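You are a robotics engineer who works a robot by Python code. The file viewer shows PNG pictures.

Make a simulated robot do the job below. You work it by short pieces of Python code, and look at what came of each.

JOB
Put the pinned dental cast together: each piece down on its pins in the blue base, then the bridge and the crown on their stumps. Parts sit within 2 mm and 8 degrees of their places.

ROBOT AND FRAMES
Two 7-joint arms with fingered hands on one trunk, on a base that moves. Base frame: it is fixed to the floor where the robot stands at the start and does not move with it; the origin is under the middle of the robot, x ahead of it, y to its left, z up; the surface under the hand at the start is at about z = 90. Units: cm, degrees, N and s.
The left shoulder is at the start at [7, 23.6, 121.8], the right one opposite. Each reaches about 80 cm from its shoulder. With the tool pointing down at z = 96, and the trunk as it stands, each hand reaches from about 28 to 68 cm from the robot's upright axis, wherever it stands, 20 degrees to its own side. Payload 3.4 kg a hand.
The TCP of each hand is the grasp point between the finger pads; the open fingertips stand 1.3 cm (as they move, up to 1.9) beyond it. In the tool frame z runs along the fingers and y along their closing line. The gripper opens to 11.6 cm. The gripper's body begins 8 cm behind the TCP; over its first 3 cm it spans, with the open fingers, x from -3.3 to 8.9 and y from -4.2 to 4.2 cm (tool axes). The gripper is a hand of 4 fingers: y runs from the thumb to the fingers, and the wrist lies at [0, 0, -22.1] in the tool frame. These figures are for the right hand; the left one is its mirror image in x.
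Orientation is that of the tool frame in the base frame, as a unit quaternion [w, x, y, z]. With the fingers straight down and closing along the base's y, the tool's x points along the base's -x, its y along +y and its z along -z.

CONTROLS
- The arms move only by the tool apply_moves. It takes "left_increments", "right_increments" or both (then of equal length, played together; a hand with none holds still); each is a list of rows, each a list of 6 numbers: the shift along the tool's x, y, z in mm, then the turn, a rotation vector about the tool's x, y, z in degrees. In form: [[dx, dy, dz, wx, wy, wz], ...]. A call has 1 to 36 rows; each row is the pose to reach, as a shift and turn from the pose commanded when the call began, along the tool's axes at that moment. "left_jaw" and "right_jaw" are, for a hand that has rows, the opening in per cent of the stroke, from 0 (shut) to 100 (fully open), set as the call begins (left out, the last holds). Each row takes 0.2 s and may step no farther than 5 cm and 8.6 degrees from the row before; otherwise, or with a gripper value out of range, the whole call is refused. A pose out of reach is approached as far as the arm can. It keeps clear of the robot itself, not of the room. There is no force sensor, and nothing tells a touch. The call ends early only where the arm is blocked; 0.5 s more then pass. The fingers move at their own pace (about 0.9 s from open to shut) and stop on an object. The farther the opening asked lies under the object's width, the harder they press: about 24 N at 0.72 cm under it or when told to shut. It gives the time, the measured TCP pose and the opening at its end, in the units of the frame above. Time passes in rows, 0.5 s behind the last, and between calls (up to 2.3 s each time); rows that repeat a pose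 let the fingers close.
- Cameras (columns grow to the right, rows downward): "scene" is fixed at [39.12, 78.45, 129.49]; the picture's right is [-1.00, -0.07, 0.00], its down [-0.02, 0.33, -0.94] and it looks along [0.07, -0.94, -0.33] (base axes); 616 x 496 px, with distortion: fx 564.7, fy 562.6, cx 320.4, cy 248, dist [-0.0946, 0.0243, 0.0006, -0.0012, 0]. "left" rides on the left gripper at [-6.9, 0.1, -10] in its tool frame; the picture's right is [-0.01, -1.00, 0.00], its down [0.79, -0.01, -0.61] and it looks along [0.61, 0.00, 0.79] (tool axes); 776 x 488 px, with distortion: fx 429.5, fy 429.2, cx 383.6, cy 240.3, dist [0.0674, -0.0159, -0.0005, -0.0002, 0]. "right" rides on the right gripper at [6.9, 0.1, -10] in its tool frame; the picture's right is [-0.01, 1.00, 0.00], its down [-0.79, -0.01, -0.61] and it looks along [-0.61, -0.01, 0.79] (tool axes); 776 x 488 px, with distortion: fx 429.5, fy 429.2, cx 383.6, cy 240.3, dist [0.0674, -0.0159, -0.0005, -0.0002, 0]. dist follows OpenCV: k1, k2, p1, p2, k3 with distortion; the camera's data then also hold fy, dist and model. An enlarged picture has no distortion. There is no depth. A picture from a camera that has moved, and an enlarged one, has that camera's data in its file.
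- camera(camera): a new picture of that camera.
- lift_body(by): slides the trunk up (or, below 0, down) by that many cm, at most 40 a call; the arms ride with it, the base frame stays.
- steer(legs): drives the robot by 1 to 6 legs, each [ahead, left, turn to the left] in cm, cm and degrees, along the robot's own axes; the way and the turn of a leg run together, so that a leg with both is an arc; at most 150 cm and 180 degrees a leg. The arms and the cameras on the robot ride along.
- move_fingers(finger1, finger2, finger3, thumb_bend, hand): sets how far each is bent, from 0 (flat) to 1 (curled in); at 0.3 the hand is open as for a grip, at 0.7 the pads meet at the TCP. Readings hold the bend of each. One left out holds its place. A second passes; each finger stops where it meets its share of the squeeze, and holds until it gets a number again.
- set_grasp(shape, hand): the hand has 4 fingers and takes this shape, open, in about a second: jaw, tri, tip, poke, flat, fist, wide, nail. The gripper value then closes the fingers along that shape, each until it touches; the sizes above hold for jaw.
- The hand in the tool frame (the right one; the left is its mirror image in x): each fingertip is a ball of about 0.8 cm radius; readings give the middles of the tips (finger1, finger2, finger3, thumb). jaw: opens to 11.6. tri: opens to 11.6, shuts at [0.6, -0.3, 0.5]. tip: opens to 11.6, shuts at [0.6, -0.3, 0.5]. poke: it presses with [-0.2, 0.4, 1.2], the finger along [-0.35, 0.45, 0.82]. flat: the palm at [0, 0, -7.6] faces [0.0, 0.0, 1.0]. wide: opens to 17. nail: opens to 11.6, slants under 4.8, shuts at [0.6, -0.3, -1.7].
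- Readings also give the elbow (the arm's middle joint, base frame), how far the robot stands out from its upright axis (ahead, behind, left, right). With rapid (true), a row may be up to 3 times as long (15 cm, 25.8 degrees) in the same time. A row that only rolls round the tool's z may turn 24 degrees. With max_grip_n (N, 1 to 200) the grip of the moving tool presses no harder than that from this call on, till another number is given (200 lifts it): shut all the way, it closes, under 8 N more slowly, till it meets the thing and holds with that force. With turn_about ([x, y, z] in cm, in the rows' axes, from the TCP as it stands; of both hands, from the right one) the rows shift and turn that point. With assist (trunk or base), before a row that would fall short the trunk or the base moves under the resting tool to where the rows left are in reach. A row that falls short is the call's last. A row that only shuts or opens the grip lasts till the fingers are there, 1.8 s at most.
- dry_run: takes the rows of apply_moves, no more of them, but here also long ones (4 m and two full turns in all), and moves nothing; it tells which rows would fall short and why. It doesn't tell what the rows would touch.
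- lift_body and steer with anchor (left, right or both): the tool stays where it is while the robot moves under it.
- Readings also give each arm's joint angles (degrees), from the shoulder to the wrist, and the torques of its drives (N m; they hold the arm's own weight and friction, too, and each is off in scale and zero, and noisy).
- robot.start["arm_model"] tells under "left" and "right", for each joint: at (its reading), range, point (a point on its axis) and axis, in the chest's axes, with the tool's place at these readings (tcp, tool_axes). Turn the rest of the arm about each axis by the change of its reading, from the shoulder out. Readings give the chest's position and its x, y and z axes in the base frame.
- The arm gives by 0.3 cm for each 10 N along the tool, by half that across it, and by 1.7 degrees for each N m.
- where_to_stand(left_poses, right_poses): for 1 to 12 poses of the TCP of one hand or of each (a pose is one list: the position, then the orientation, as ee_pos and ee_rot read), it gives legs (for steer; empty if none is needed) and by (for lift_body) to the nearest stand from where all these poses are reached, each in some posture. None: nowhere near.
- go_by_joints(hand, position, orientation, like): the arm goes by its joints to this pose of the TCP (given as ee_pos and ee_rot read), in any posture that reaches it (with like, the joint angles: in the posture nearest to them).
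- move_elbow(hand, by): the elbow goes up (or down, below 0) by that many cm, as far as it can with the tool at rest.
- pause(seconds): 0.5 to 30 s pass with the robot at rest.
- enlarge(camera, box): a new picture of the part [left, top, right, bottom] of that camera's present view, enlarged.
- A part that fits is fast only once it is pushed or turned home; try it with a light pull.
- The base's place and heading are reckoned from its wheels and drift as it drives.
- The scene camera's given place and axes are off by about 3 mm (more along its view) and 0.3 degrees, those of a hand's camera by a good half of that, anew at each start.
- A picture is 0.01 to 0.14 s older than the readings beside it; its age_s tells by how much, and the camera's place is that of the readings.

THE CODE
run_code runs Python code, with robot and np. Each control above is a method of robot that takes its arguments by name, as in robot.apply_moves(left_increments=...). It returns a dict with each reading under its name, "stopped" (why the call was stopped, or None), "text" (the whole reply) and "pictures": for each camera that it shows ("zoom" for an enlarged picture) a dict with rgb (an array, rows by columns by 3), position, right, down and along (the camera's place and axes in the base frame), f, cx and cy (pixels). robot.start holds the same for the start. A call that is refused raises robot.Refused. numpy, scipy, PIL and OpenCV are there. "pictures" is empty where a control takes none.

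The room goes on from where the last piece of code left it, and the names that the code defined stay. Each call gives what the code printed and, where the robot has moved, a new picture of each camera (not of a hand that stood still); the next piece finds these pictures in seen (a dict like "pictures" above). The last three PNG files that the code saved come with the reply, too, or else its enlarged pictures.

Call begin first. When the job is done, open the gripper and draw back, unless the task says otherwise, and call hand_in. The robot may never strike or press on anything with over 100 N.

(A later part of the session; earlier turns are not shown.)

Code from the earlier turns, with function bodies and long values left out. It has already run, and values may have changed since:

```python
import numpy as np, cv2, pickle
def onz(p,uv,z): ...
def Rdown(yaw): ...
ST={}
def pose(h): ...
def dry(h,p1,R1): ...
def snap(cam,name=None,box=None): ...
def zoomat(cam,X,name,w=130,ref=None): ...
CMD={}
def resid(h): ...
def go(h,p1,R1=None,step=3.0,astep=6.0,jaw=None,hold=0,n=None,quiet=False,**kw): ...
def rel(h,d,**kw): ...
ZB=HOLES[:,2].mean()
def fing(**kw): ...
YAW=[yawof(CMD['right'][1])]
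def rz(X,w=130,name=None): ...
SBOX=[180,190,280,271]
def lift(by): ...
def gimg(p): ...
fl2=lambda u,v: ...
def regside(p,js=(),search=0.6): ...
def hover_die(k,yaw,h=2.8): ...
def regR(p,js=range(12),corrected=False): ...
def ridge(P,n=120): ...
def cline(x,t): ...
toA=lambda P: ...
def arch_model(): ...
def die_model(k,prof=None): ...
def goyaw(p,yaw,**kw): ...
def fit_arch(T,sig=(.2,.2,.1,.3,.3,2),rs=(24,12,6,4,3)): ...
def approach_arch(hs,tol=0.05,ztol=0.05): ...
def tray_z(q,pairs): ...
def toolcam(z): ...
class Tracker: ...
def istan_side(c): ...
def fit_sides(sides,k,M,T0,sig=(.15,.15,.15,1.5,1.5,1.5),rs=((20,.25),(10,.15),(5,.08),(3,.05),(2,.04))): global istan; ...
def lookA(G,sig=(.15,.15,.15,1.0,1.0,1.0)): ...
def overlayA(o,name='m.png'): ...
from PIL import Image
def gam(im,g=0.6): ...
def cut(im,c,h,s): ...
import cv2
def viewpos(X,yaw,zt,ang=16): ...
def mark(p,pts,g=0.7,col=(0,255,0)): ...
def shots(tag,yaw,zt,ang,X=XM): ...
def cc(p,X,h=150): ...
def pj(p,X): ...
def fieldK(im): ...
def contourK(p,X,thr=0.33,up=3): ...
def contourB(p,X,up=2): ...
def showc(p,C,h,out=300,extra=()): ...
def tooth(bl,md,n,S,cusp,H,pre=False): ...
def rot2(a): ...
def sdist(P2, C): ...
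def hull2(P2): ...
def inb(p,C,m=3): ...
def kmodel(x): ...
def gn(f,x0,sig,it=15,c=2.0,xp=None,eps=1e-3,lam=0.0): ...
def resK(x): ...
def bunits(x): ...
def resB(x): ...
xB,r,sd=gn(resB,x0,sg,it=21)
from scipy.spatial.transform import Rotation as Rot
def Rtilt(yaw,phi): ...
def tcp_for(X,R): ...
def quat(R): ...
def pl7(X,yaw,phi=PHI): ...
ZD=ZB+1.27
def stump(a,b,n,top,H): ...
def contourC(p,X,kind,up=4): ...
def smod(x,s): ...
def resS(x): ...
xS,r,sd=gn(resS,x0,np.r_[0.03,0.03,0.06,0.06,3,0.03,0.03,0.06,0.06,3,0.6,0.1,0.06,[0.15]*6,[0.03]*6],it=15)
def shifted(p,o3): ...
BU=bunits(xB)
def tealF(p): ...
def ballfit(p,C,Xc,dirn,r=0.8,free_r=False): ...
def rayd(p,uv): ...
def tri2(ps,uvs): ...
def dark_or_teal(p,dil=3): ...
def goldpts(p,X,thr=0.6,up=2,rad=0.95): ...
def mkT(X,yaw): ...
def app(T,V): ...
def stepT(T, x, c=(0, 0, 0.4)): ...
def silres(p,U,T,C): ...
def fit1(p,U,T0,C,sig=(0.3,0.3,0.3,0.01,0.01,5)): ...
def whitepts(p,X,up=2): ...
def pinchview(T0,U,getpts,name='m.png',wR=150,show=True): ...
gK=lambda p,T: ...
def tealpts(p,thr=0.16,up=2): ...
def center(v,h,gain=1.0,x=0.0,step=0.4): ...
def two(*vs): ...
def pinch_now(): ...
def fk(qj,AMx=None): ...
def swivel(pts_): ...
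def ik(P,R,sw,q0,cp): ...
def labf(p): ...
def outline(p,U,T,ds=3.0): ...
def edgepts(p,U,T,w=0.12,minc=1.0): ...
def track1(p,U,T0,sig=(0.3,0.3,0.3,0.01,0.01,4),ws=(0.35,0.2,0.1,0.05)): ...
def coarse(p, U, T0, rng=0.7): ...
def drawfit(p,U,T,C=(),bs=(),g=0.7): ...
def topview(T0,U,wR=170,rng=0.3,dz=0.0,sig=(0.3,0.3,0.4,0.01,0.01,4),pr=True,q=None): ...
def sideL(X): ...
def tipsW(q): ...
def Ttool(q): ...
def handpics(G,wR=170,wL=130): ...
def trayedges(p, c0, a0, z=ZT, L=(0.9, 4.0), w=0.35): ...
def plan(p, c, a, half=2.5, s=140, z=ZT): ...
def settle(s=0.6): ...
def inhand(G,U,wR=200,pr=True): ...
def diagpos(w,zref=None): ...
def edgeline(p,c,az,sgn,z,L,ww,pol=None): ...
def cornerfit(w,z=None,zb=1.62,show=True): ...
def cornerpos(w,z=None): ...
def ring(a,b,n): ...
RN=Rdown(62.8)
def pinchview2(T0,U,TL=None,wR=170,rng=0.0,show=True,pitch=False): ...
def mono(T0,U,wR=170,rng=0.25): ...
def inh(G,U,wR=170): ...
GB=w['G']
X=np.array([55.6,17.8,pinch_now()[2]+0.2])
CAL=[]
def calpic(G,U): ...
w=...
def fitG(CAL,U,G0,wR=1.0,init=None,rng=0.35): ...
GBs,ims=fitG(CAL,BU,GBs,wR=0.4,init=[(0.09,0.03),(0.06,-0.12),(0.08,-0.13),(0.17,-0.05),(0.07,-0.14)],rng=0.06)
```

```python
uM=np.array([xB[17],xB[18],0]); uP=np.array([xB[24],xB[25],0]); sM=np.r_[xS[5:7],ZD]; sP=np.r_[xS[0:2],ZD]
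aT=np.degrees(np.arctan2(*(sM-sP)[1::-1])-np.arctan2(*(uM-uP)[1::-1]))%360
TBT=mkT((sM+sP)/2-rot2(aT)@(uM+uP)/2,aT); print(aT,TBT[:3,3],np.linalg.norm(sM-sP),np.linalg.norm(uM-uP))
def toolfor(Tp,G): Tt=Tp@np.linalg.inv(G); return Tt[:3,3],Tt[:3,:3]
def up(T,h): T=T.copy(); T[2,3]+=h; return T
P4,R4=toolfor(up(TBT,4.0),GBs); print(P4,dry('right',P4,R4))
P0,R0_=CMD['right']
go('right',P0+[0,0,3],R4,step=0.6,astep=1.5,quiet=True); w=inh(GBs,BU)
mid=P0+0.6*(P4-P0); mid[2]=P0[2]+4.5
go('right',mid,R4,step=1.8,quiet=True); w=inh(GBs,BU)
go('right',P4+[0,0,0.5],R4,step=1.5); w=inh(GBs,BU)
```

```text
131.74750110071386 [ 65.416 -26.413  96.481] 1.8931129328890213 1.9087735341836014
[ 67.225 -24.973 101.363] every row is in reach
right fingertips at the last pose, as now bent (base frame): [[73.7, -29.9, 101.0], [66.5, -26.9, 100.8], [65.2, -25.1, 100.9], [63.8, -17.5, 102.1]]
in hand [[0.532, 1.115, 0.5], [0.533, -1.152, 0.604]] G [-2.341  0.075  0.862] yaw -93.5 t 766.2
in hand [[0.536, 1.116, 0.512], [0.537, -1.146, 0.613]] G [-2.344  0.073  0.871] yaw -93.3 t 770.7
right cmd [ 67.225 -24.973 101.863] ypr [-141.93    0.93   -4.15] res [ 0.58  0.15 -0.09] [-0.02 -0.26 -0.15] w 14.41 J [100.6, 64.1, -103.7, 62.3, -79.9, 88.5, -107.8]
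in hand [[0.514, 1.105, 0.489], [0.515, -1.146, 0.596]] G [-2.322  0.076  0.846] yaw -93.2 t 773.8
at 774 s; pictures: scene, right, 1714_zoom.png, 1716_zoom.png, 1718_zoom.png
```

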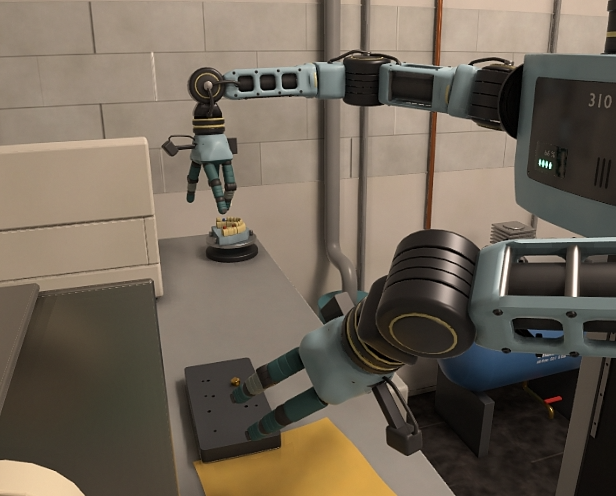

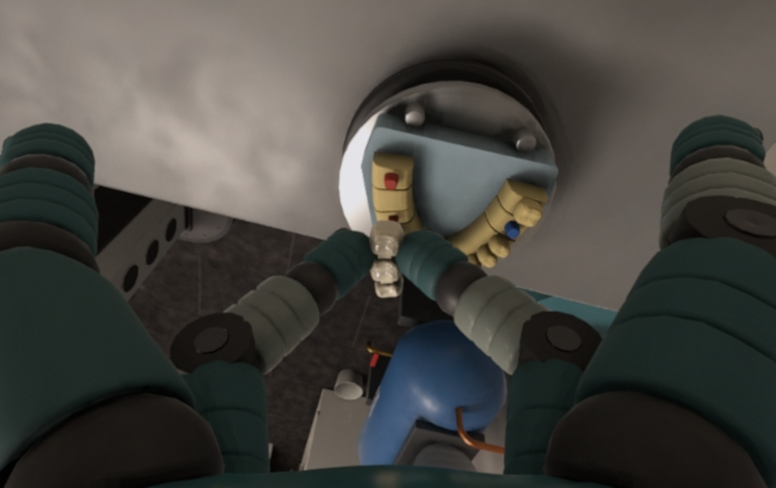

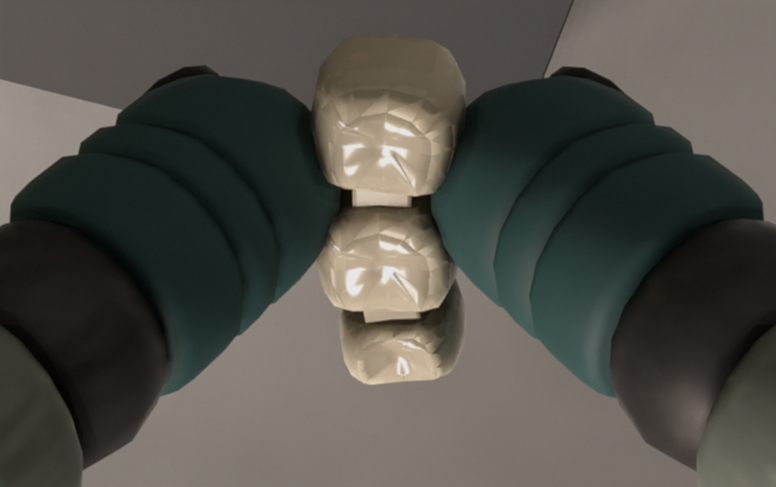

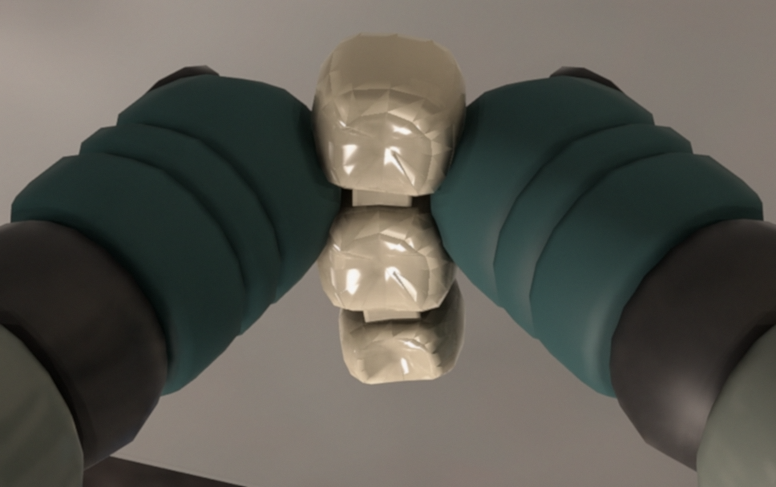

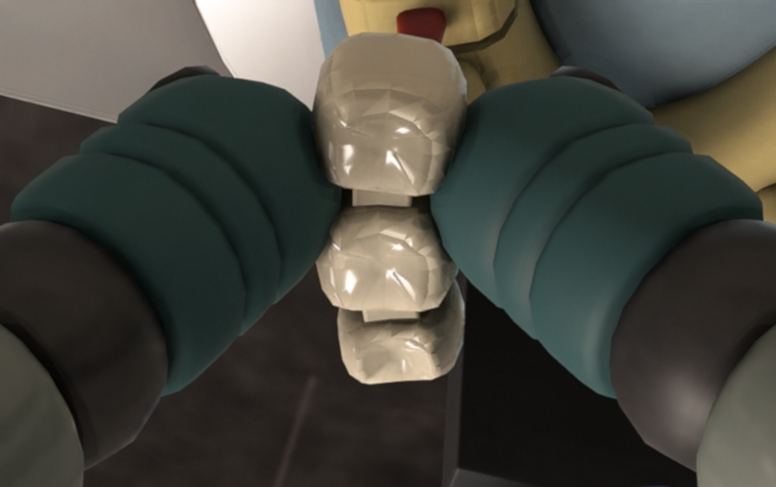

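```python
PL,RL=CMD['left']; print(PL)
LB2=np.array([51.0,-9.8,99.9])
print(dry('left',LB2,RL))
go('left',PL+[0,0,4],RL,step=2,quiet=True)
t=dry('left',LB2,RL)
if t.startswith('every'): go('left',LB2,RL,step=3)
print(resid('right'),ST['chest position'])
qL=zoomat('left',TBT[:3,3]+[0,0,1.5],None,w=150); qS=snap('scene',None,SBOX)
Image.fromarray(np.hstack([gam(qL['rgb'][::-1,::-1],0.7),gam(qS['rgb'][:487],0.7)])).save('m.png')
```

```text
[44.23 31.58 98.14]
every row is in reach
left fingertips at the last pose, as now bent (base frame): [[45.3, -13.2, 98.3], [47.1, -15.3, 100.9], [57.3, -7.0, 100.9], [55.6, -4.9, 98.2]]
left cmd [51.  -9.8 99.9] ypr [129.42  44.27   0.15] res [ 0.01 -0.19 -0.2 ] [ 0.1   0.12 -0.07] w 11.58 J [83.6, -11.7, -97.2, 74.4, -109.1, 40.1, 110.8]
(array([ 0.485,  0.283, -0.003]), array([-0.127, -0.299, -0.044])) [1.15, 0.82, 123.09]
at 779 s; pictures: scene, left, m.png
```

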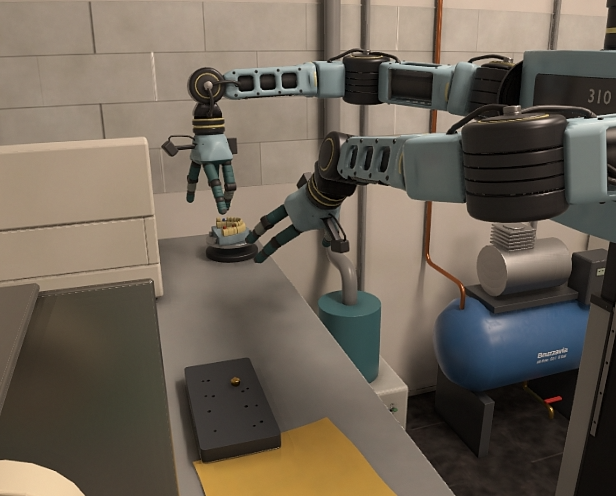

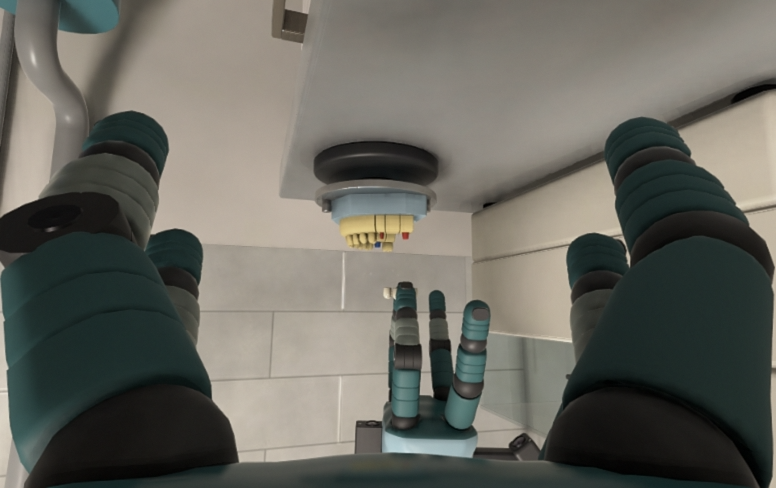

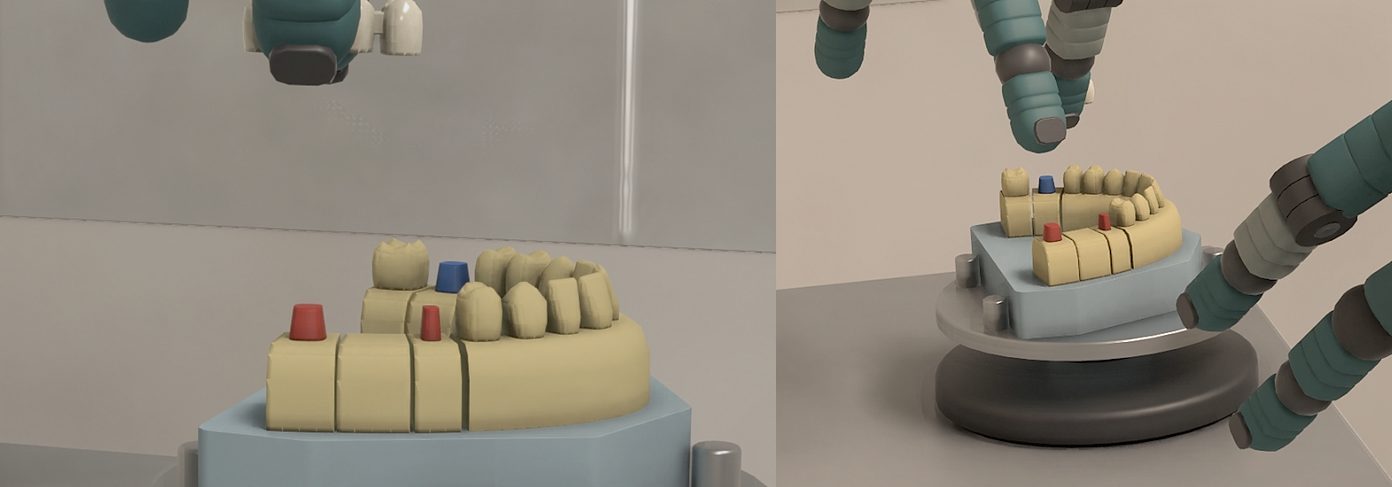

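```python
SU={s:smod(xS,s) for s in('P5','M7')}
I4=np.eye(4)
def redpts(p,U,off,w=0.1):
    T=I4.copy(); T[:3,3]=off
    f=cv2.GaussianBlur(p['rgb'].astype(np.float32),(0,0),0.7); red=(f[...,0]-f[...,1])/(f[...,0]+f[...,1]+10)
    out=[]
    for u in U:
        c=u.mean(0); Tc=I4.copy(); Tc[:3,3]=c+off; C=edgepts(p,[u-c],Tc,w)
        if len(C)==0: continue
        cc_=pj(p,c+off); D=cc_-C; D/=np.linalg.norm(D,axis=1)[:,None]; Ii=np.round(C+2.5*D).astype(int); Oo=np.round(C-3*D).astype(int)
        h,w_=red.shape; Ii=np.clip(Ii,0,[w_-1,h-1]); Oo=np.clip(Oo,0,[w_-1,h-1])
        ok=(red[Ii[:,1],Ii[:,0]]>0.2)&(abs(sdist(pj(p,u+off),C))<w*p['f']/np.dot(c-p['position'],p['along'])); out.append(C[ok])
    return np.vstack(out) if out else np.zeros((0,2))
def blobshift(p,X,kind='r'):
    C=contourC(p,X,kind); c=(C.max(0)+C.min(0))/2; return c
def regstumps(p,names,off0=None,excl=None):
    U=[SU[s] for s in names]; X=U[0].mean(0); sc=np.dot(X-p['position'],p['along'])/p['f']
    if off0 is None:
        P2=pj(p,U[0]); d=(blobshift(p,X)-(P2.max(0)+P2.min(0))/2)*sc; off0=d[0]*p['right']+d[1]*p['down']
    x=np.zeros(2)
    for ww in(0.1,0.06,0.04):
        off=off0+x[0]*p['right']+x[1]*p['down']; C=redpts(p,U,off,ww)
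        if excl is not None and len(C): C=C[np.min([sdist(e_,C) for e_ in excl],0)>3]
        if len(C)<6: return shifted(p,off),off,C
        def f(x): 
            o3=off0+x[0]*p['right']+x[1]*p['down']; return np.min([sdist(pj(p,u+o3),C) for u in U],0)*sc/max(0.008,0.7*sc)
        x,r,sd=gn(f,x,(0.1,0.1),it=6,xp=np.zeros(2),c=1.5)
    off=off0+x[0]*p['right']+x[1]*p['down']; return shifted(p,off),off,C
qLr,offL,CL=regstumps(qL,('M7','P5')); print(offL,len(CL))
qR=rz(TBT[:3,3]+[0.5,0.4,1.6],200)
qRr,offR,CR=regstumps(qR,('M7',)); print(offR,len(CR))
a=drawfit(qLr,[SU['M7'],SU['P5']],I4,CL)[::-1,::-1]; b=drawfit(qRr,[SU['M7'],SU['P5']],I4,CR)
Image.fromarray(np.hstack([a,b])).save('m.png')
```

```text
[0.12  0.097 0.013] 102
[ 0.002 -0.036  0.013] 61
at 779 s; pictures: m.png
```

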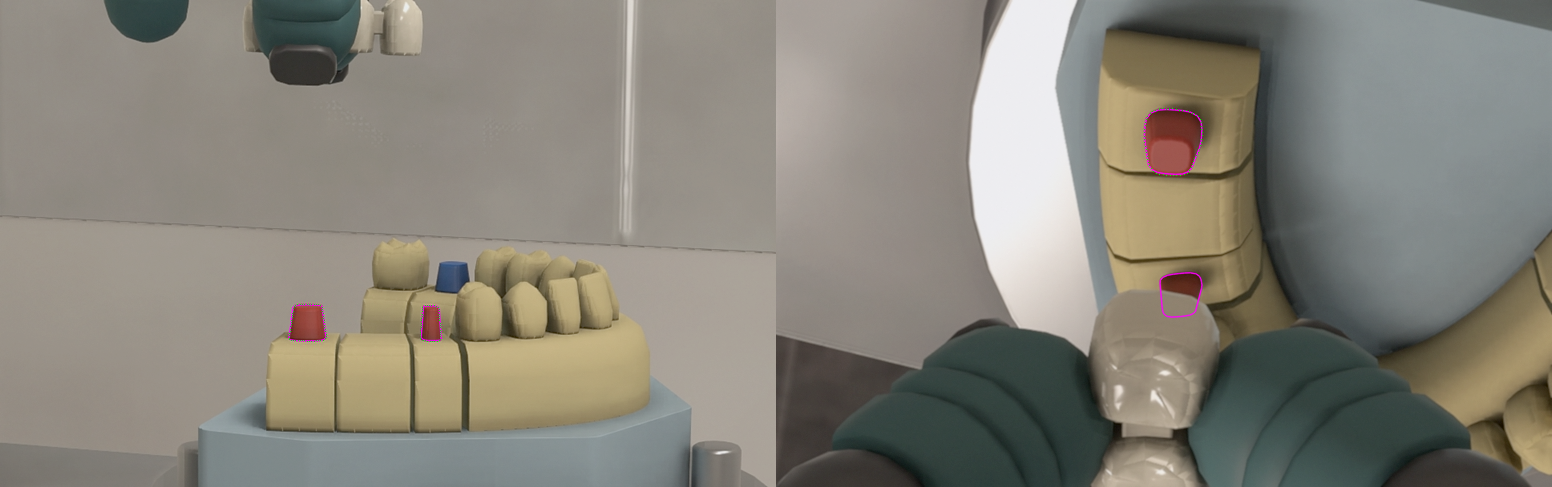

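```python
XLZ=TBT[:3,3]+[0,0,0.5]
qL=zoomat('left',XLZ,None,w=130); REFL,offL,_=regstumps(qL,('M7','P5'))
EB=rot2(aT)[:,0]; EM=rot2(aT)[:,1]   # buccal, mesial
LM=[TBT[:3,3]+EB*0.8-EM*1.55+[0,0,-1.1], TBT[:3,3]+EB*0.75+EM*1.3+[0,0,-1.15], TBT[:3,3]+EM*2.5+[0,0,0.4],TBT[:3,3]+EM*2.9-EB*0.6+[0,0,0.4]]
def regNCC(p,ref,Xs,hs=20,rng=25):
    g=lambda q:cv2.GaussianBlur(cv2.cvtColor(q['rgb'],cv2.COLOR_RGB2GRAY).astype(np.float32),(0,0),0.7)
    A_,B_=g(ref),g(p); ds=[]
    for X in Xs:
        a=pj(ref,X); b=pj(p,X); t=cv2.getRectSubPix(A_,(2*hs+1,2*hs+1),tuple(map(float,a))); s=cv2.getRectSubPix(B_,(2*(hs+rng)+1,)*2,tuple(map(float,b)))
        Rr=cv2.matchTemplate(s,t,cv2.TM_CCOEFF_NORMED); j,i=np.unravel_index(Rr.argmax(),Rr.shape)
        if Rr.max()<0.75 or not(0<i<2*rng and 0<j<2*rng): continue
        sub=lambda a_,b_,c_:0.5*(a_-c_)/(a_-2*b_+c_)
        ds.append(np.array([i-rng+sub(*Rr[j,i-1:i+2]),j-rng+sub(*Rr[j-1:j+2,i])])*np.dot(X-p['position'],p['along'])/p['f'])
    d=np.median(ds,0); return shifted(p,d[0]*p['right']+d[1]*p['down']),len(ds),np.abs(np.array(ds)-d).max()
def lookB(G,show=True):
    P,R=pose('right'); T0=I4.copy(); T0[:3,:3]=R; T0[:3,3]=P
    q=rz(app(T0@G,[0,-0.7,0.0]),190); Tt=Ttool(q)
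    Tr,Cb,e=track1(q,BU,coarse(q,BU,Tt@G,0.1),sig=(0.06,0.06,0.06,0.01,0.01,1.5),ws=(0.08,0.05,0.04)); Gn=np.linalg.inv(Tt)@Tr
    ex_=[pj(q,app(Tr,u)) for u in BU]
    try:
        U=[SU['M7']]; best=None
        f=cv2.GaussianBlur(q['rgb'].astype(np.float32),(0,0),0.7); red=((f[...,0]-f[...,1])/(f[...,0]+f[...,1]+10)>0.24); ys,xs=np.nonzero(red)
        P2=pj(q,U[0]); near=np.hypot(xs-P2[:,0].mean(),ys-P2[:,1].mean())<90; xs,ys=xs[near],ys[near]
        sc=np.dot(sM-q['position'],q['along'])/q['f']; top=ys<np.percentile(ys,1)+22
        P2t=P2[P2[:,1]<P2[:,1].min()+22]
        d=np.array([(xs[top].min()+xs[top].max())/2-(P2t[:,0].min()+P2t[:,0].max())/2,np.percentile(ys,0.5)-P2[:,1].min()])*sc
        qr,offR,CR=regstumps(q,('M7',),off0=d[0]*q['right']+d[1]*q['down'],excl=ex_)
    except Exception as e_: qr,offR,CR=q,np.zeros(3),np.zeros((0,2)); print('no stump',e_)
    Tr[:3,3]-=offR
    qL,nL,sp=regNCC(zoomat('left',XLZ,None,w=130),REFL,LM)
    Tl,Cl,el=track1(qL,BU,coarse(qL,BU,Tr,0.18),sig=(0.2,0.2,0.2,0.01,0.01,0.01),ws=(0.08,0.05,0.04))
    ref=uP+[0,0,0.3]; dl=rayd(qL,pj(qL,app(Tl,ref))); dr=rayd(qr,pj(qr,app(Tr,ref)))
    # point on the left ray that lies in the right ray's plane (the plane holding that ray and the arch direction)
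    n=np.cross(dr,EM); X=qL['position']+dl*((qr['position']-qL['position'])@n)/(dl@n)
    T=Tr.copy(); gap=X-app(Tr,ref); T[:3,3]+=gap
    eM=app(T,uM)-app(TBT,uM); eP=app(T,uP)-app(TBT,uP); f3=lambda e:np.round([e@EB,e@EM,e[2]],3)
    rv=np.degrees(Rot.from_matrix(TBT[:3,:3].T@T[:3,:3]).as_rotvec())
    print('molar (buc,mes,h)',f3(eM),'premolar',f3(eP),'rot',np.round(rv,1),'gap',f3(gap),'nR',len(CR),'nL',nL,'%.3f'%sp,len(Cl),'G',np.round(Gn[:3,3],2),'t',ST['time'])
    a=drawfit(qL,BU,Tl,Cl); b=drawfit(qr,BU,Tr,np.vstack([Cb,CR]))
    for im,p in((a,qL),(b,qr)):
        for u in SU.values(): cv2.polylines(im,[np.round(hull2(pj(p,u))*16).astype(np.int32)],True,(0,255,255),1,cv2.LINE_AA,4)
    a=cv2.resize(a[::-1,::-1][90:400,160:654],(776,487),interpolation=cv2.INTER_CUBIC)
    if show: Image.fromarray(np.hstack([a,b])).save('m.png')
    return dict(T=T,eM=eM,eP=eP,rv=rv,G=Gn,im=np.hstack([a,b]),qL=qL,q=qr)
P,R=CMD['right']; rs=resid('right')[0]
P1,R1=toolfor(up(TBT,1.5),GBs); go('right',P1-rs,R1,step=0.6,quiet=True); settle()
o=lookB(GBs)
```

```text
molar (buc,mes,h) [-0.059  0.118  1.343] premolar [-0.042  0.118  1.341] rot [-0.   0.3 -0.5] gap [ 0.013  0.068 -0.116] nR 62 nL 4 0.006 101 G [-2.32  0.08  0.85] t 781.4
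at 781 s; pictures: scene, right, m.png
```

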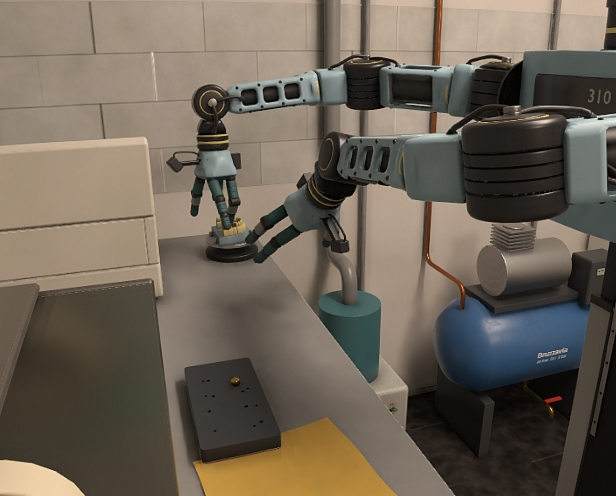

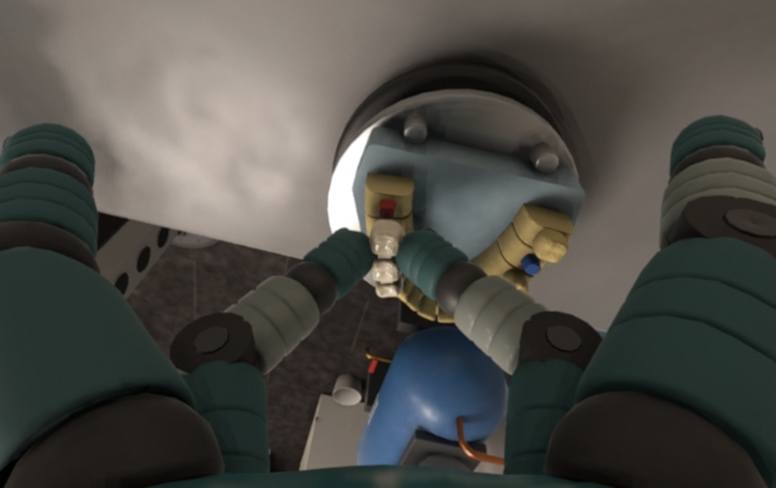

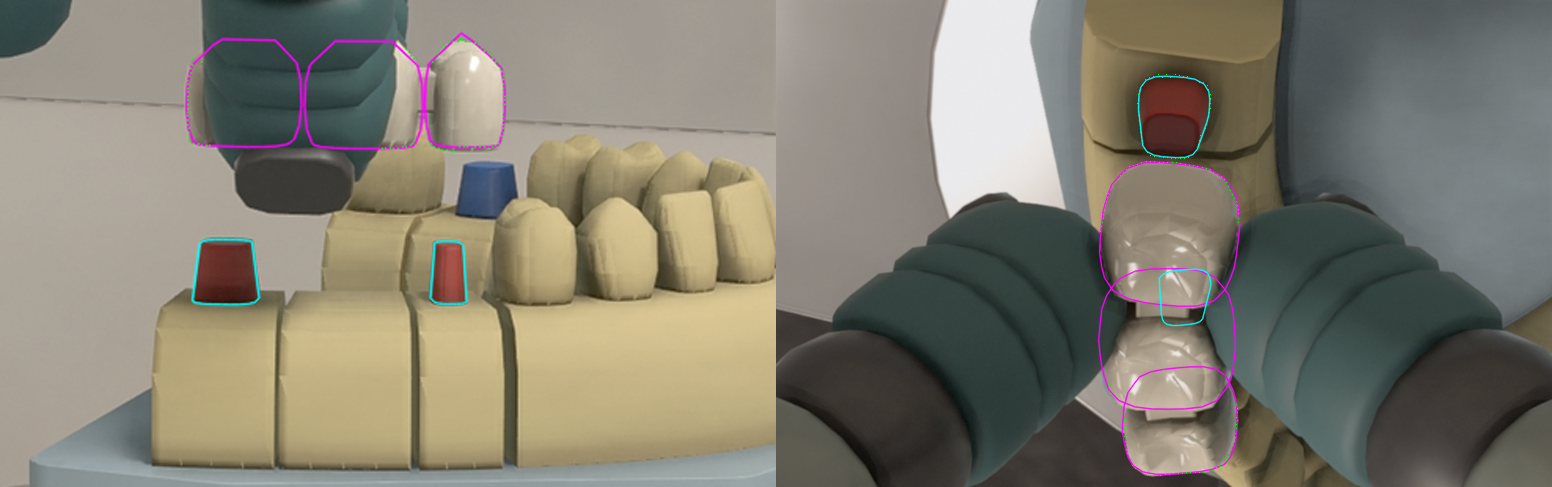

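```python
def corrB(o,h,gain=1.0,rot=True,step=0.2):
    P,R=CMD['right']; e=(o['eM']+o['eP'])/2; d=np.array([-e[0]*gain,-e[1]*gain,h-e[2]])
    if rot:
        Rw=rot2(-o['rv'][2]*gain); c=P+R@app(GBs,(uM+uP)/2); go('right',c+Rw@(P-c)+d,Rw@R,step=step,quiet=True)
    else: rel('right',d,step=step,quiet=True)
    settle(0.5)
corrB(o,0.85); o=lookB(GBs)
```

```text
molar (buc,mes,h) [ 0.045 -0.061  0.761] premolar [ 0.045 -0.061  0.758] rot [-0.1  0.2  0. ] gap [ 0.007  0.034 -0.063] nR 28 nL 4 0.007 88 G [-2.31  0.07  0.84] t 782.9
at 783 s; pictures: scene, right, m.png
```

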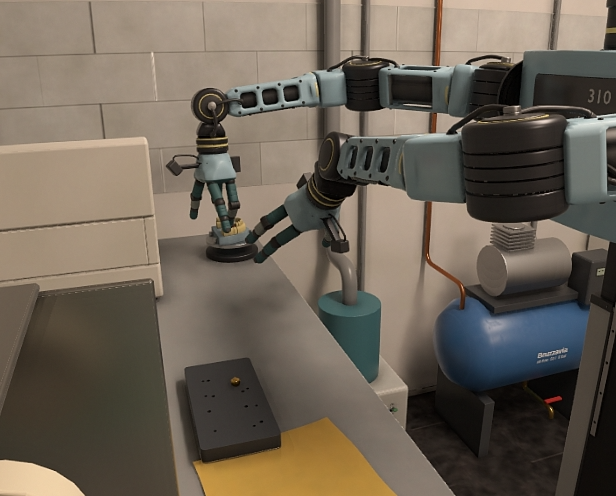

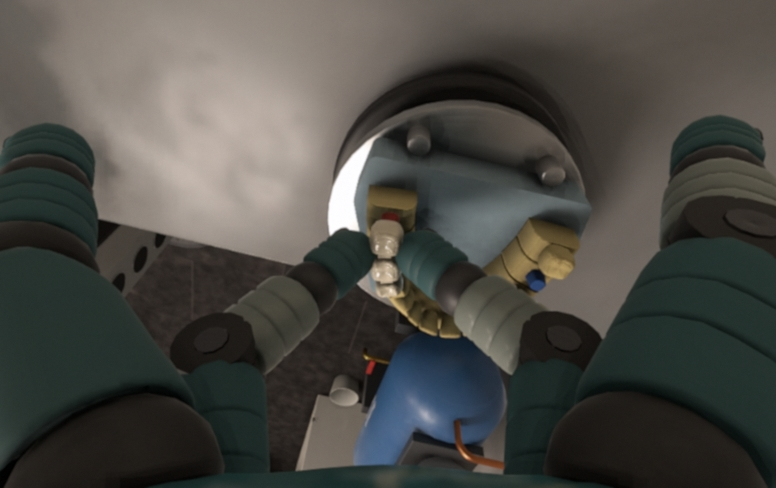

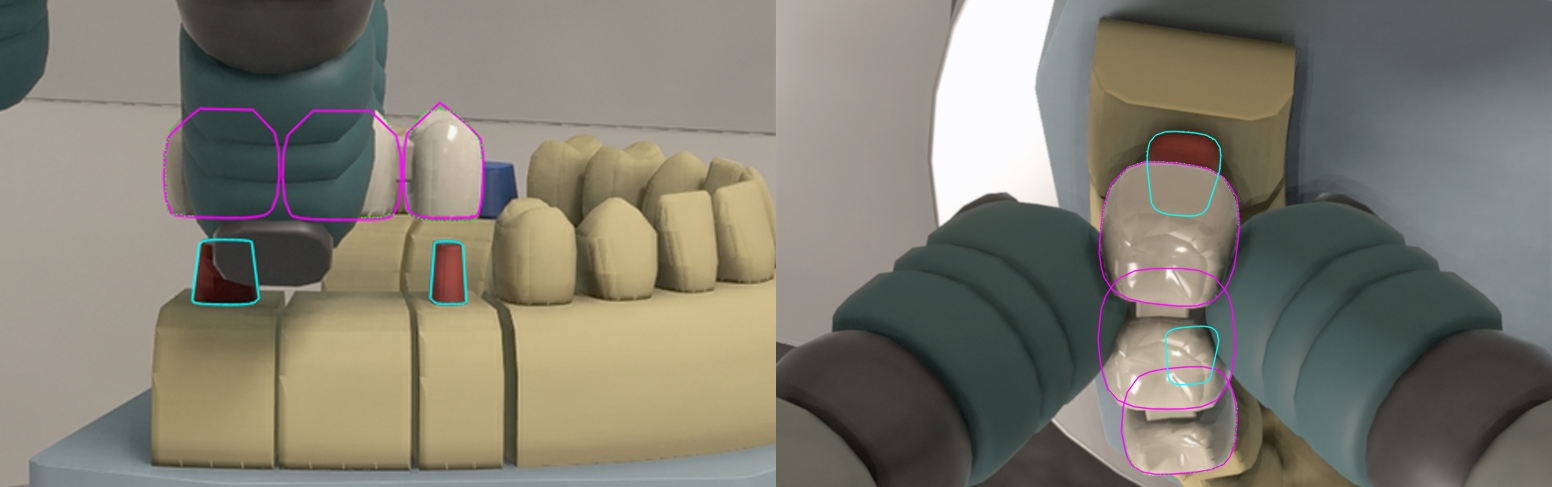

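```python
corrB(o,0.63,gain=0.65,rot=False,step=0.1); o=lookB(GBs)
```

```text
molar (buc,mes,h) [-0.014 -0.057  0.644] premolar [-0.008 -0.057  0.643] rot [-0.   0.1 -0.2] gap [ 0.006  0.027 -0.054] nR 25 nL 4 0.006 89 G [-2.31  0.07  0.84] t 784.3
at 784 s; pictures: scene, m.png
```

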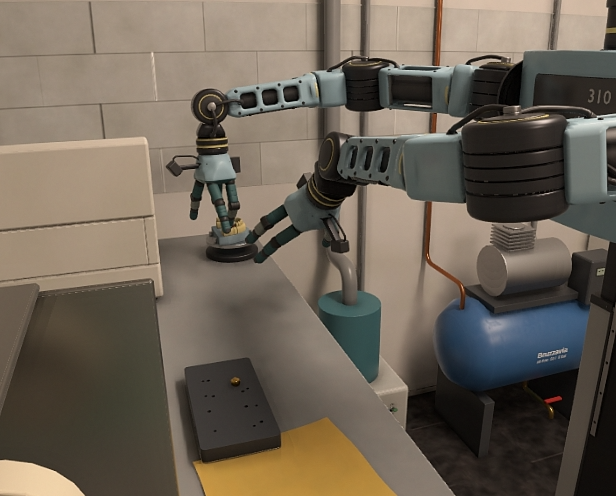

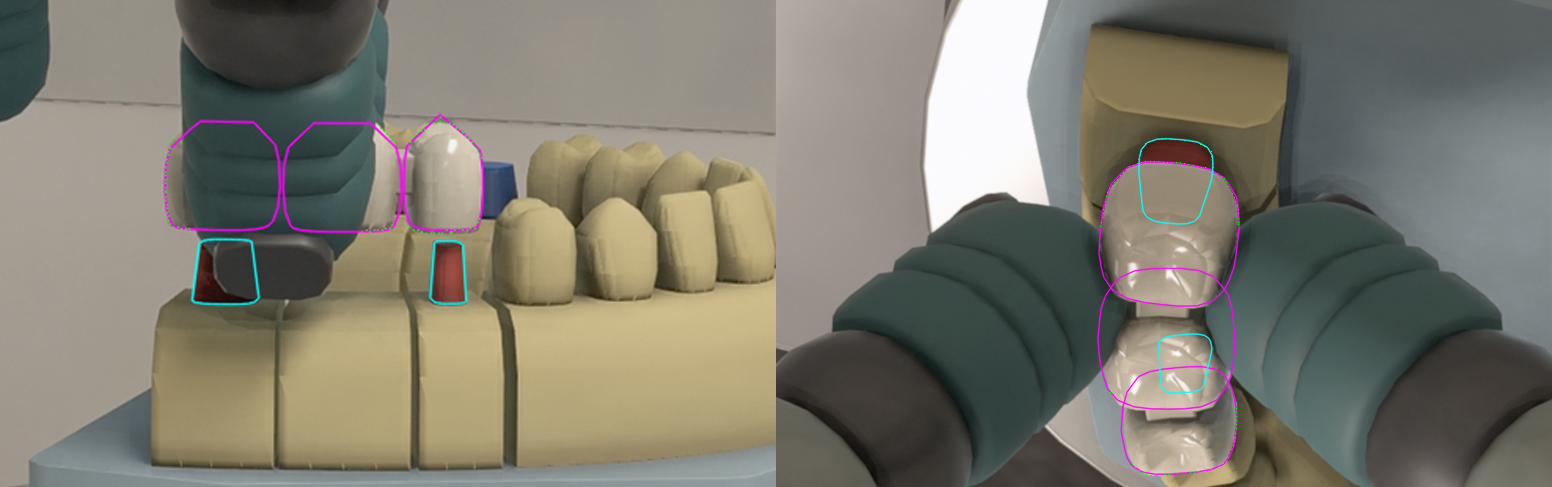

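```python
for i in range(4):
    e=(o['eM']+o['eP'])/2
    if abs(e@EB)<0.03 and abs(e@EM)<0.03: break
    corrB(o,0.63,gain=0.6,rot=False,step=0.1); o=lookB(GBs)
```

```text
molar (buc,mes,h) [0.01  0.08  0.632] premolar [0.01  0.08  0.627] rot [-0.1  0.2  0. ] gap [ 0.009  0.04  -0.086] nR 31 nL 4 0.007 91 G [-2.31  0.07  0.84] t 785.3
molar (buc,mes,h) [ 0.067 -0.047  0.712] premolar [ 0.069 -0.047  0.708] rot [-0.1  0.1 -0. ] gap [ 0.006  0.022 -0.056] nR 28 nL 4 0.005 89 G [-2.31  0.07  0.84] t 786.4
molar (buc,mes,h) [0.035 0.02  0.603] premolar [0.038 0.02  0.6  ] rot [-0.1  0.2 -0.1] gap [ 0.009  0.047 -0.082] nR 27 nL 4 0.008 89 G [-2.31  0.07  0.84] t 787.4
molar (buc,mes,h) [-0.02   0.014  0.663] premolar [-0.014  0.014  0.66 ] rot [-0.1  0.2 -0.2] gap [ 0.006  0.028 -0.058] nR 28 nL 4 0.008 88 G [-2.31  0.07  0.84] t 788.4
at 788 s; pictures: scene, m.png
```

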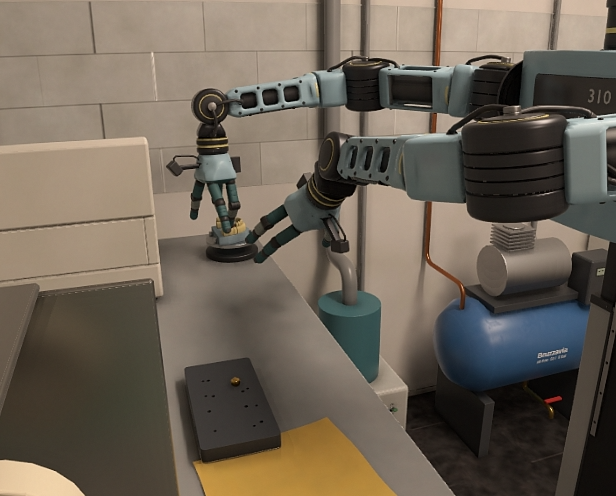

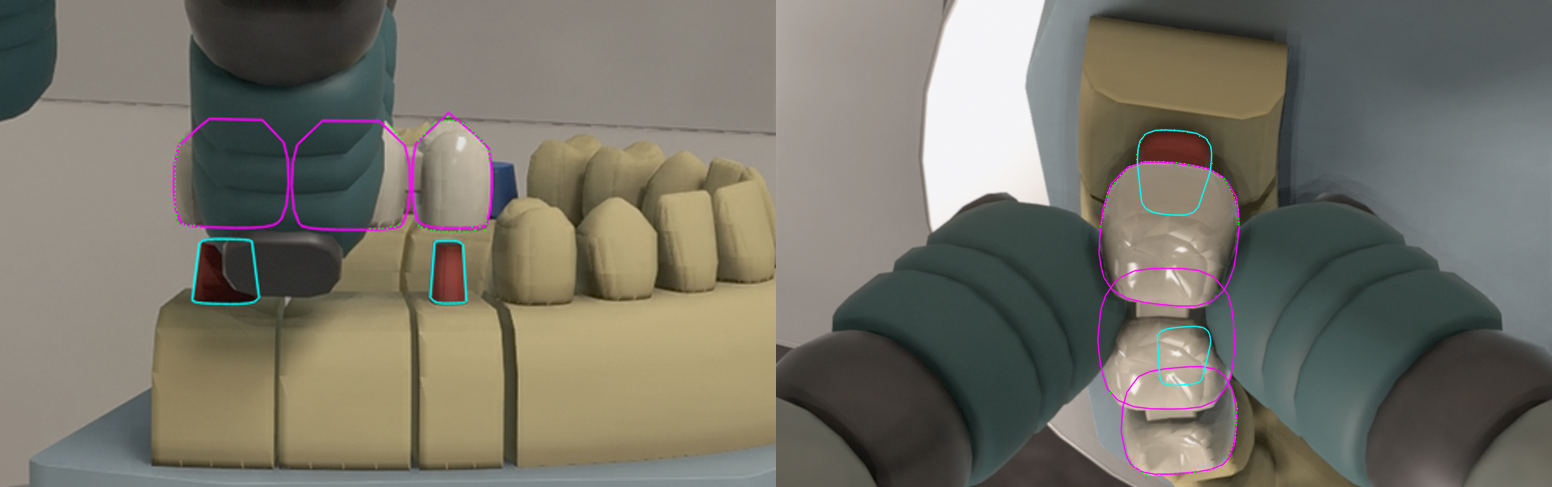

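```python
REFR=o['q']
RM=[np.array(onz(REFR,uv,z)) for uv,z in (((1093-776,20),ZB),((1286-776,45),ZB),((1100-776,92),ZB+0.95),((1270-776,110),ZB+1.1))]
def lookB2(G,show=True):
    P,R=pose('right'); T0=I4.copy(); T0[:3,:3]=R; T0[:3,3]=P
    q=rz(app(T0@G,[0,-0.7,0.0]),190); Tt=Ttool(q)
    Tr,Cb,e=track1(q,BU,coarse(q,BU,Tt@G,0.12),sig=(0.06,0.06,0.06,1.5,1.5,1.5),ws=(0.08,0.05,0.04)); Gn=np.linalg.inv(Tt)@Tr
    qr,nR,spR=regNCC(q,REFR,RM,hs=16,rng=35); Tr[:3,3]+=qr['position']-q['position']
    qL,nL,sp=regNCC(zoomat('left',XLZ,None,w=130),REFL,LM,rng=30)
    Tl,Cl,el=track1(qL,BU,coarse(qL,BU,Tr,0.18),sig=(0.2,0.2,0.2,1.5,1.5,0.01),ws=(0.08,0.05,0.04))
    ref=uP+[0,0,0.3]; dl=rayd(qL,pj(qL,app(Tl,ref))); dr=rayd(qr,pj(qr,app(Tr,ref)))
    n=np.cross(dr,EM); X=qL['position']+dl*((qr['position']-qL['position'])@n)/(dl@n)
    T=Tr.copy(); gap=X-app(Tr,ref); T[:3,3]+=gap
    eM=app(T,uM)-app(TBT,uM); eP=app(T,uP)-app(TBT,uP); f3=lambda e:np.round([e@EB,e@EM,e[2]],3)
    rv=np.degrees(Rot.from_matrix(TBT[:3,:3].T@T[:3,:3]).as_rotvec()); rl=np.degrees(Rot.from_matrix(TBT[:3,:3].T@Tl[:3,:3]).as_rotvec())
    print('molar',f3(eM),'premolar',f3(eP),'rot',np.round(rv,1),'left pitch %.1f'%rl[0],'gap',f3(gap),'nR',nR,'%.3f'%spR,'nL',nL,'G',np.round(Gn[:3,3],2),'t',ST['time'])
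    a=drawfit(qL,BU,Tl,Cl); b=drawfit(qr,BU,Tr,Cb); a0=gam(qL['rgb'],0.7)
    a=np.vstack([cv2.resize(i[::-1,::-1][160:315,160:654],(776,243),interpolation=cv2.INTER_CUBIC) for i in(a,a0)]+[np.zeros((1,776,3),np.uint8)])
    if show: Image.fromarray(np.hstack([a,b])).save('m.png')
    return dict(T=T,eM=eM,eP=eP,rv=rv,G=Gn,qL=qL,q=qr)
o=lookB2(GBs,show=False)
lift(-0.3); o=lookB2(GBs)
```

```text
molar [-0.025  0.042  0.625] premolar [-0.024  0.042  0.652] rot [ 0.8  1.3 -0. ] left pitch 3.3 gap [ 0.002 -0.002 -0.014] nR 4 0.004 nL 4 G [-2.37  0.08  0.9 ] t 788.4
molar [0.038 0.196 0.118] premolar [0.032 0.196 0.15 ] rot [1.  0.4 0.2] left pitch -1.7 gap [ 0.012  0.095 -0.107] nR 4 0.015 nL 4 G [-2.38  0.07  0.91] t 789.1
at 789 s; pictures: scene, right, left, m.png
```

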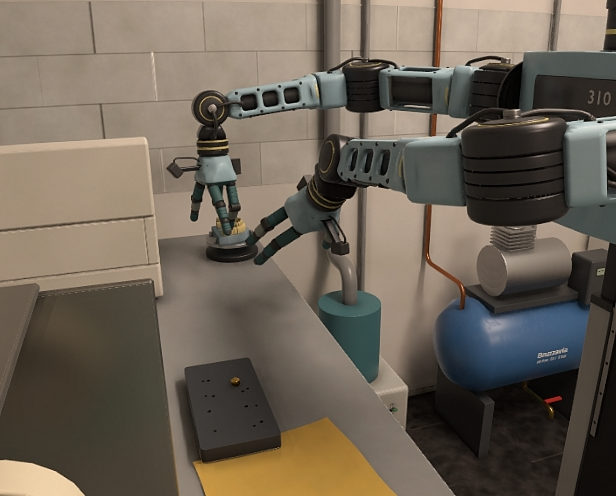

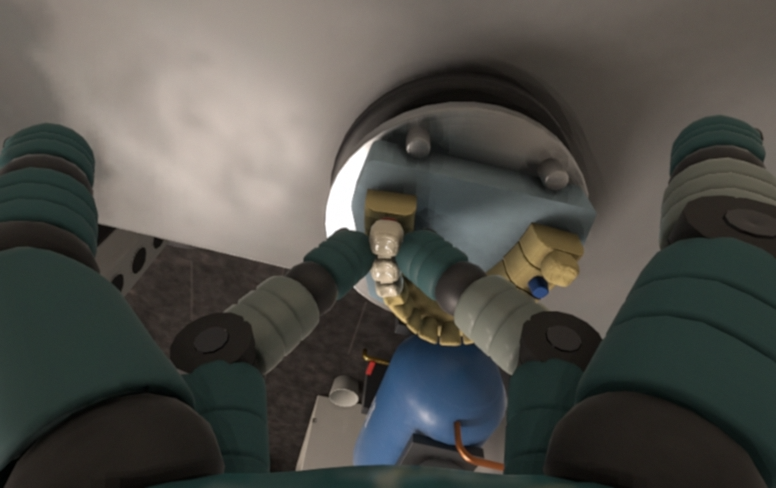

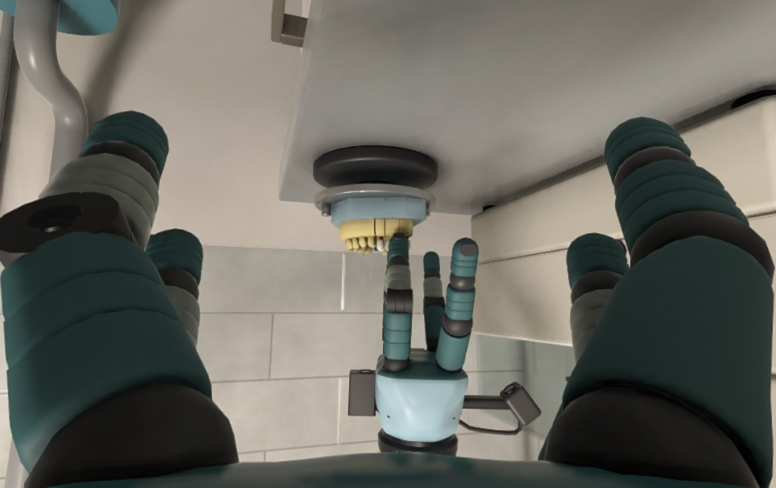

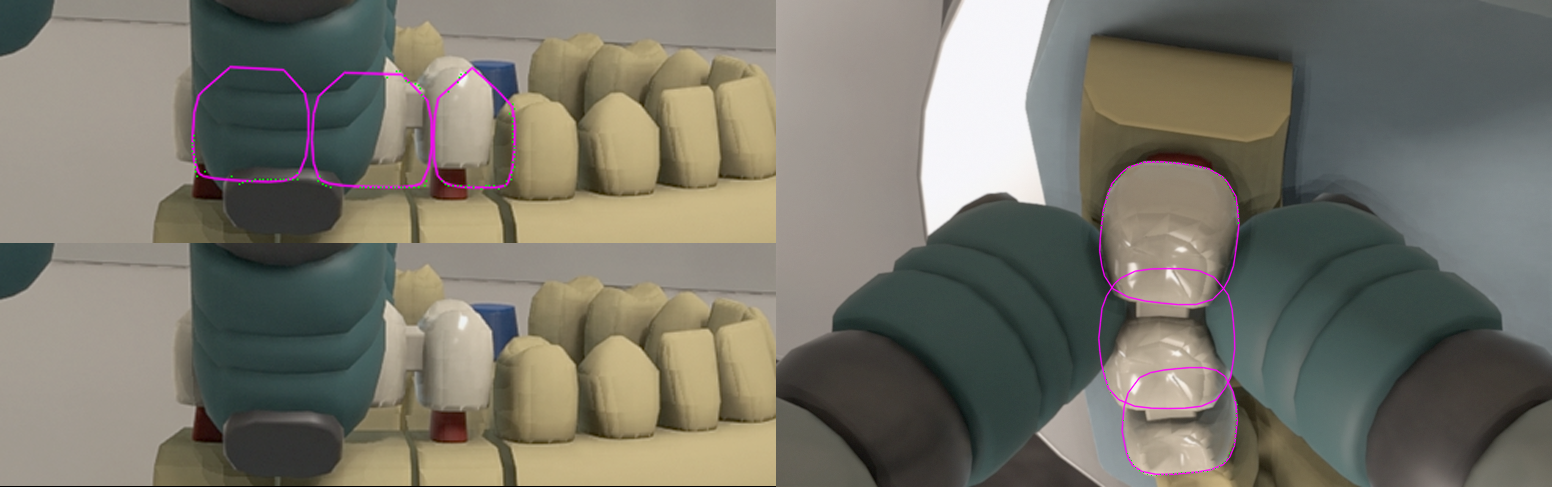

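```python
def strip(): 
    qL=zoomat('left',XLZ,None,w=130); return cv2.resize(gam(qL['rgb'],0.7)[::-1,::-1][160:335,160:654],(988,350),interpolation=cv2.INTER_CUBIC)
lift(-0.17); s0=strip(); w=inh(GBs,BU)
fing(finger2=0.662,finger3=0.67); s1=strip()
q=rz(TBT[:3,3]+[0.3,0.3,0.3],190)
Image.fromarray(np.hstack([np.vstack([s0,s1]),cv2.resize(gam(q['rgb'],0.7)[:,100:676],(828,700))])).save('m.png')
```

```text
in hand [[0.489, 1.105, 0.452], [0.49, -1.123, 0.561]] G [-2.296  0.065  0.822] yaw -93.0 t 790.0
tips [[1.91, 7.92, -0.17], [-1.87, 1.42, 0.4], [-1.84, -1.35, 0.52], [1.78, -7.98, -0.22]] bend [0.15, 0.66, 0.67, 0.2] w 14.41
at 791 s; pictures: scene, m.png
```

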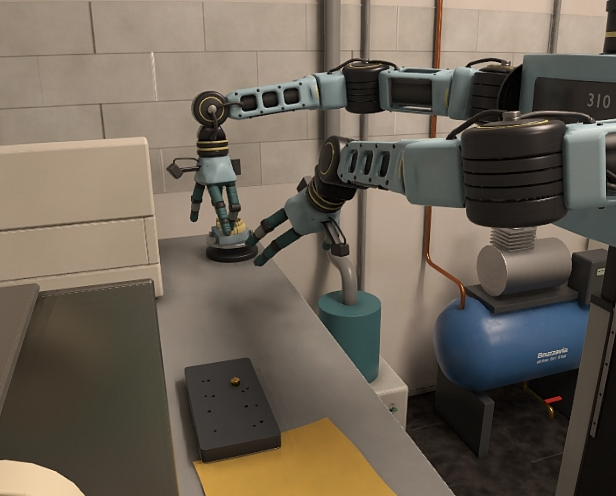

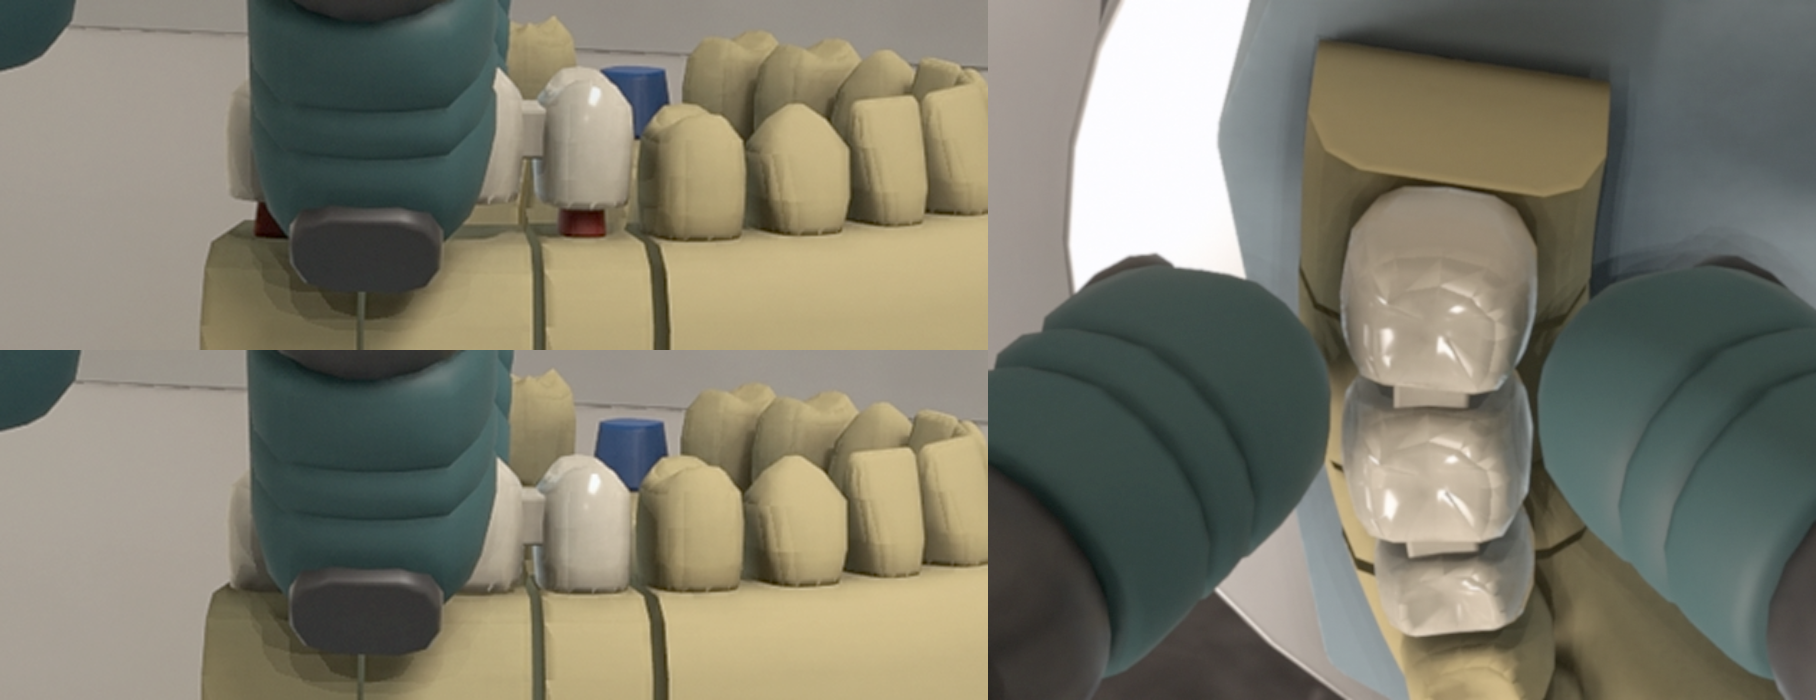

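```python
fing(finger2=0.645,finger3=0.65)
rel('right',[0,0,1.8],step=0.45,quiet=True); rel('right',[0,0,2.7],step=1.0,quiet=True)
qL=zoomat('left',XLZ,None,w=130); qLr,n_,sp=regNCC(qL,REFL,LM,rng=35)
Tl,Cl,e=track1(qLr,BU,TBT,sig=(0.1,0.1,0.1,3,3,0.01),ws=(0.08,0.05,0.04))
d=Tl[:3,3]-TBT[:3,3]; print('side: mesial %.3f up %.3f'%(d@EM,d[2]),np.round(np.degrees(Rot.from_matrix(TBT[:3,:3].T@Tl[:3,:3]).as_rotvec()),1))
q=rz(TBT[:3,3]+[0.3,0.3,0.0],200)
Image.fromarray(np.hstack([cv2.resize(gam(qL['rgb'],0.7)[::-1,::-1][110:410,150:650],(1000,600),interpolation=cv2.INTER_CUBIC),cv2.resize(gam(q['rgb'],0.7),(900,600))])).save('m.png')
```

```text
tips [[1.91, 7.92, -0.17], [-1.92, 1.74, 0.44], [-1.87, -1.53, 0.43], [1.78, -7.98, -0.22]] bend [0.15, 0.64, 0.65, 0.2] w 14.41
side: mesial 0.024 up -0.031 [-0.2  0.1  0. ]
at 794 s; pictures: scene, right, m.png
```

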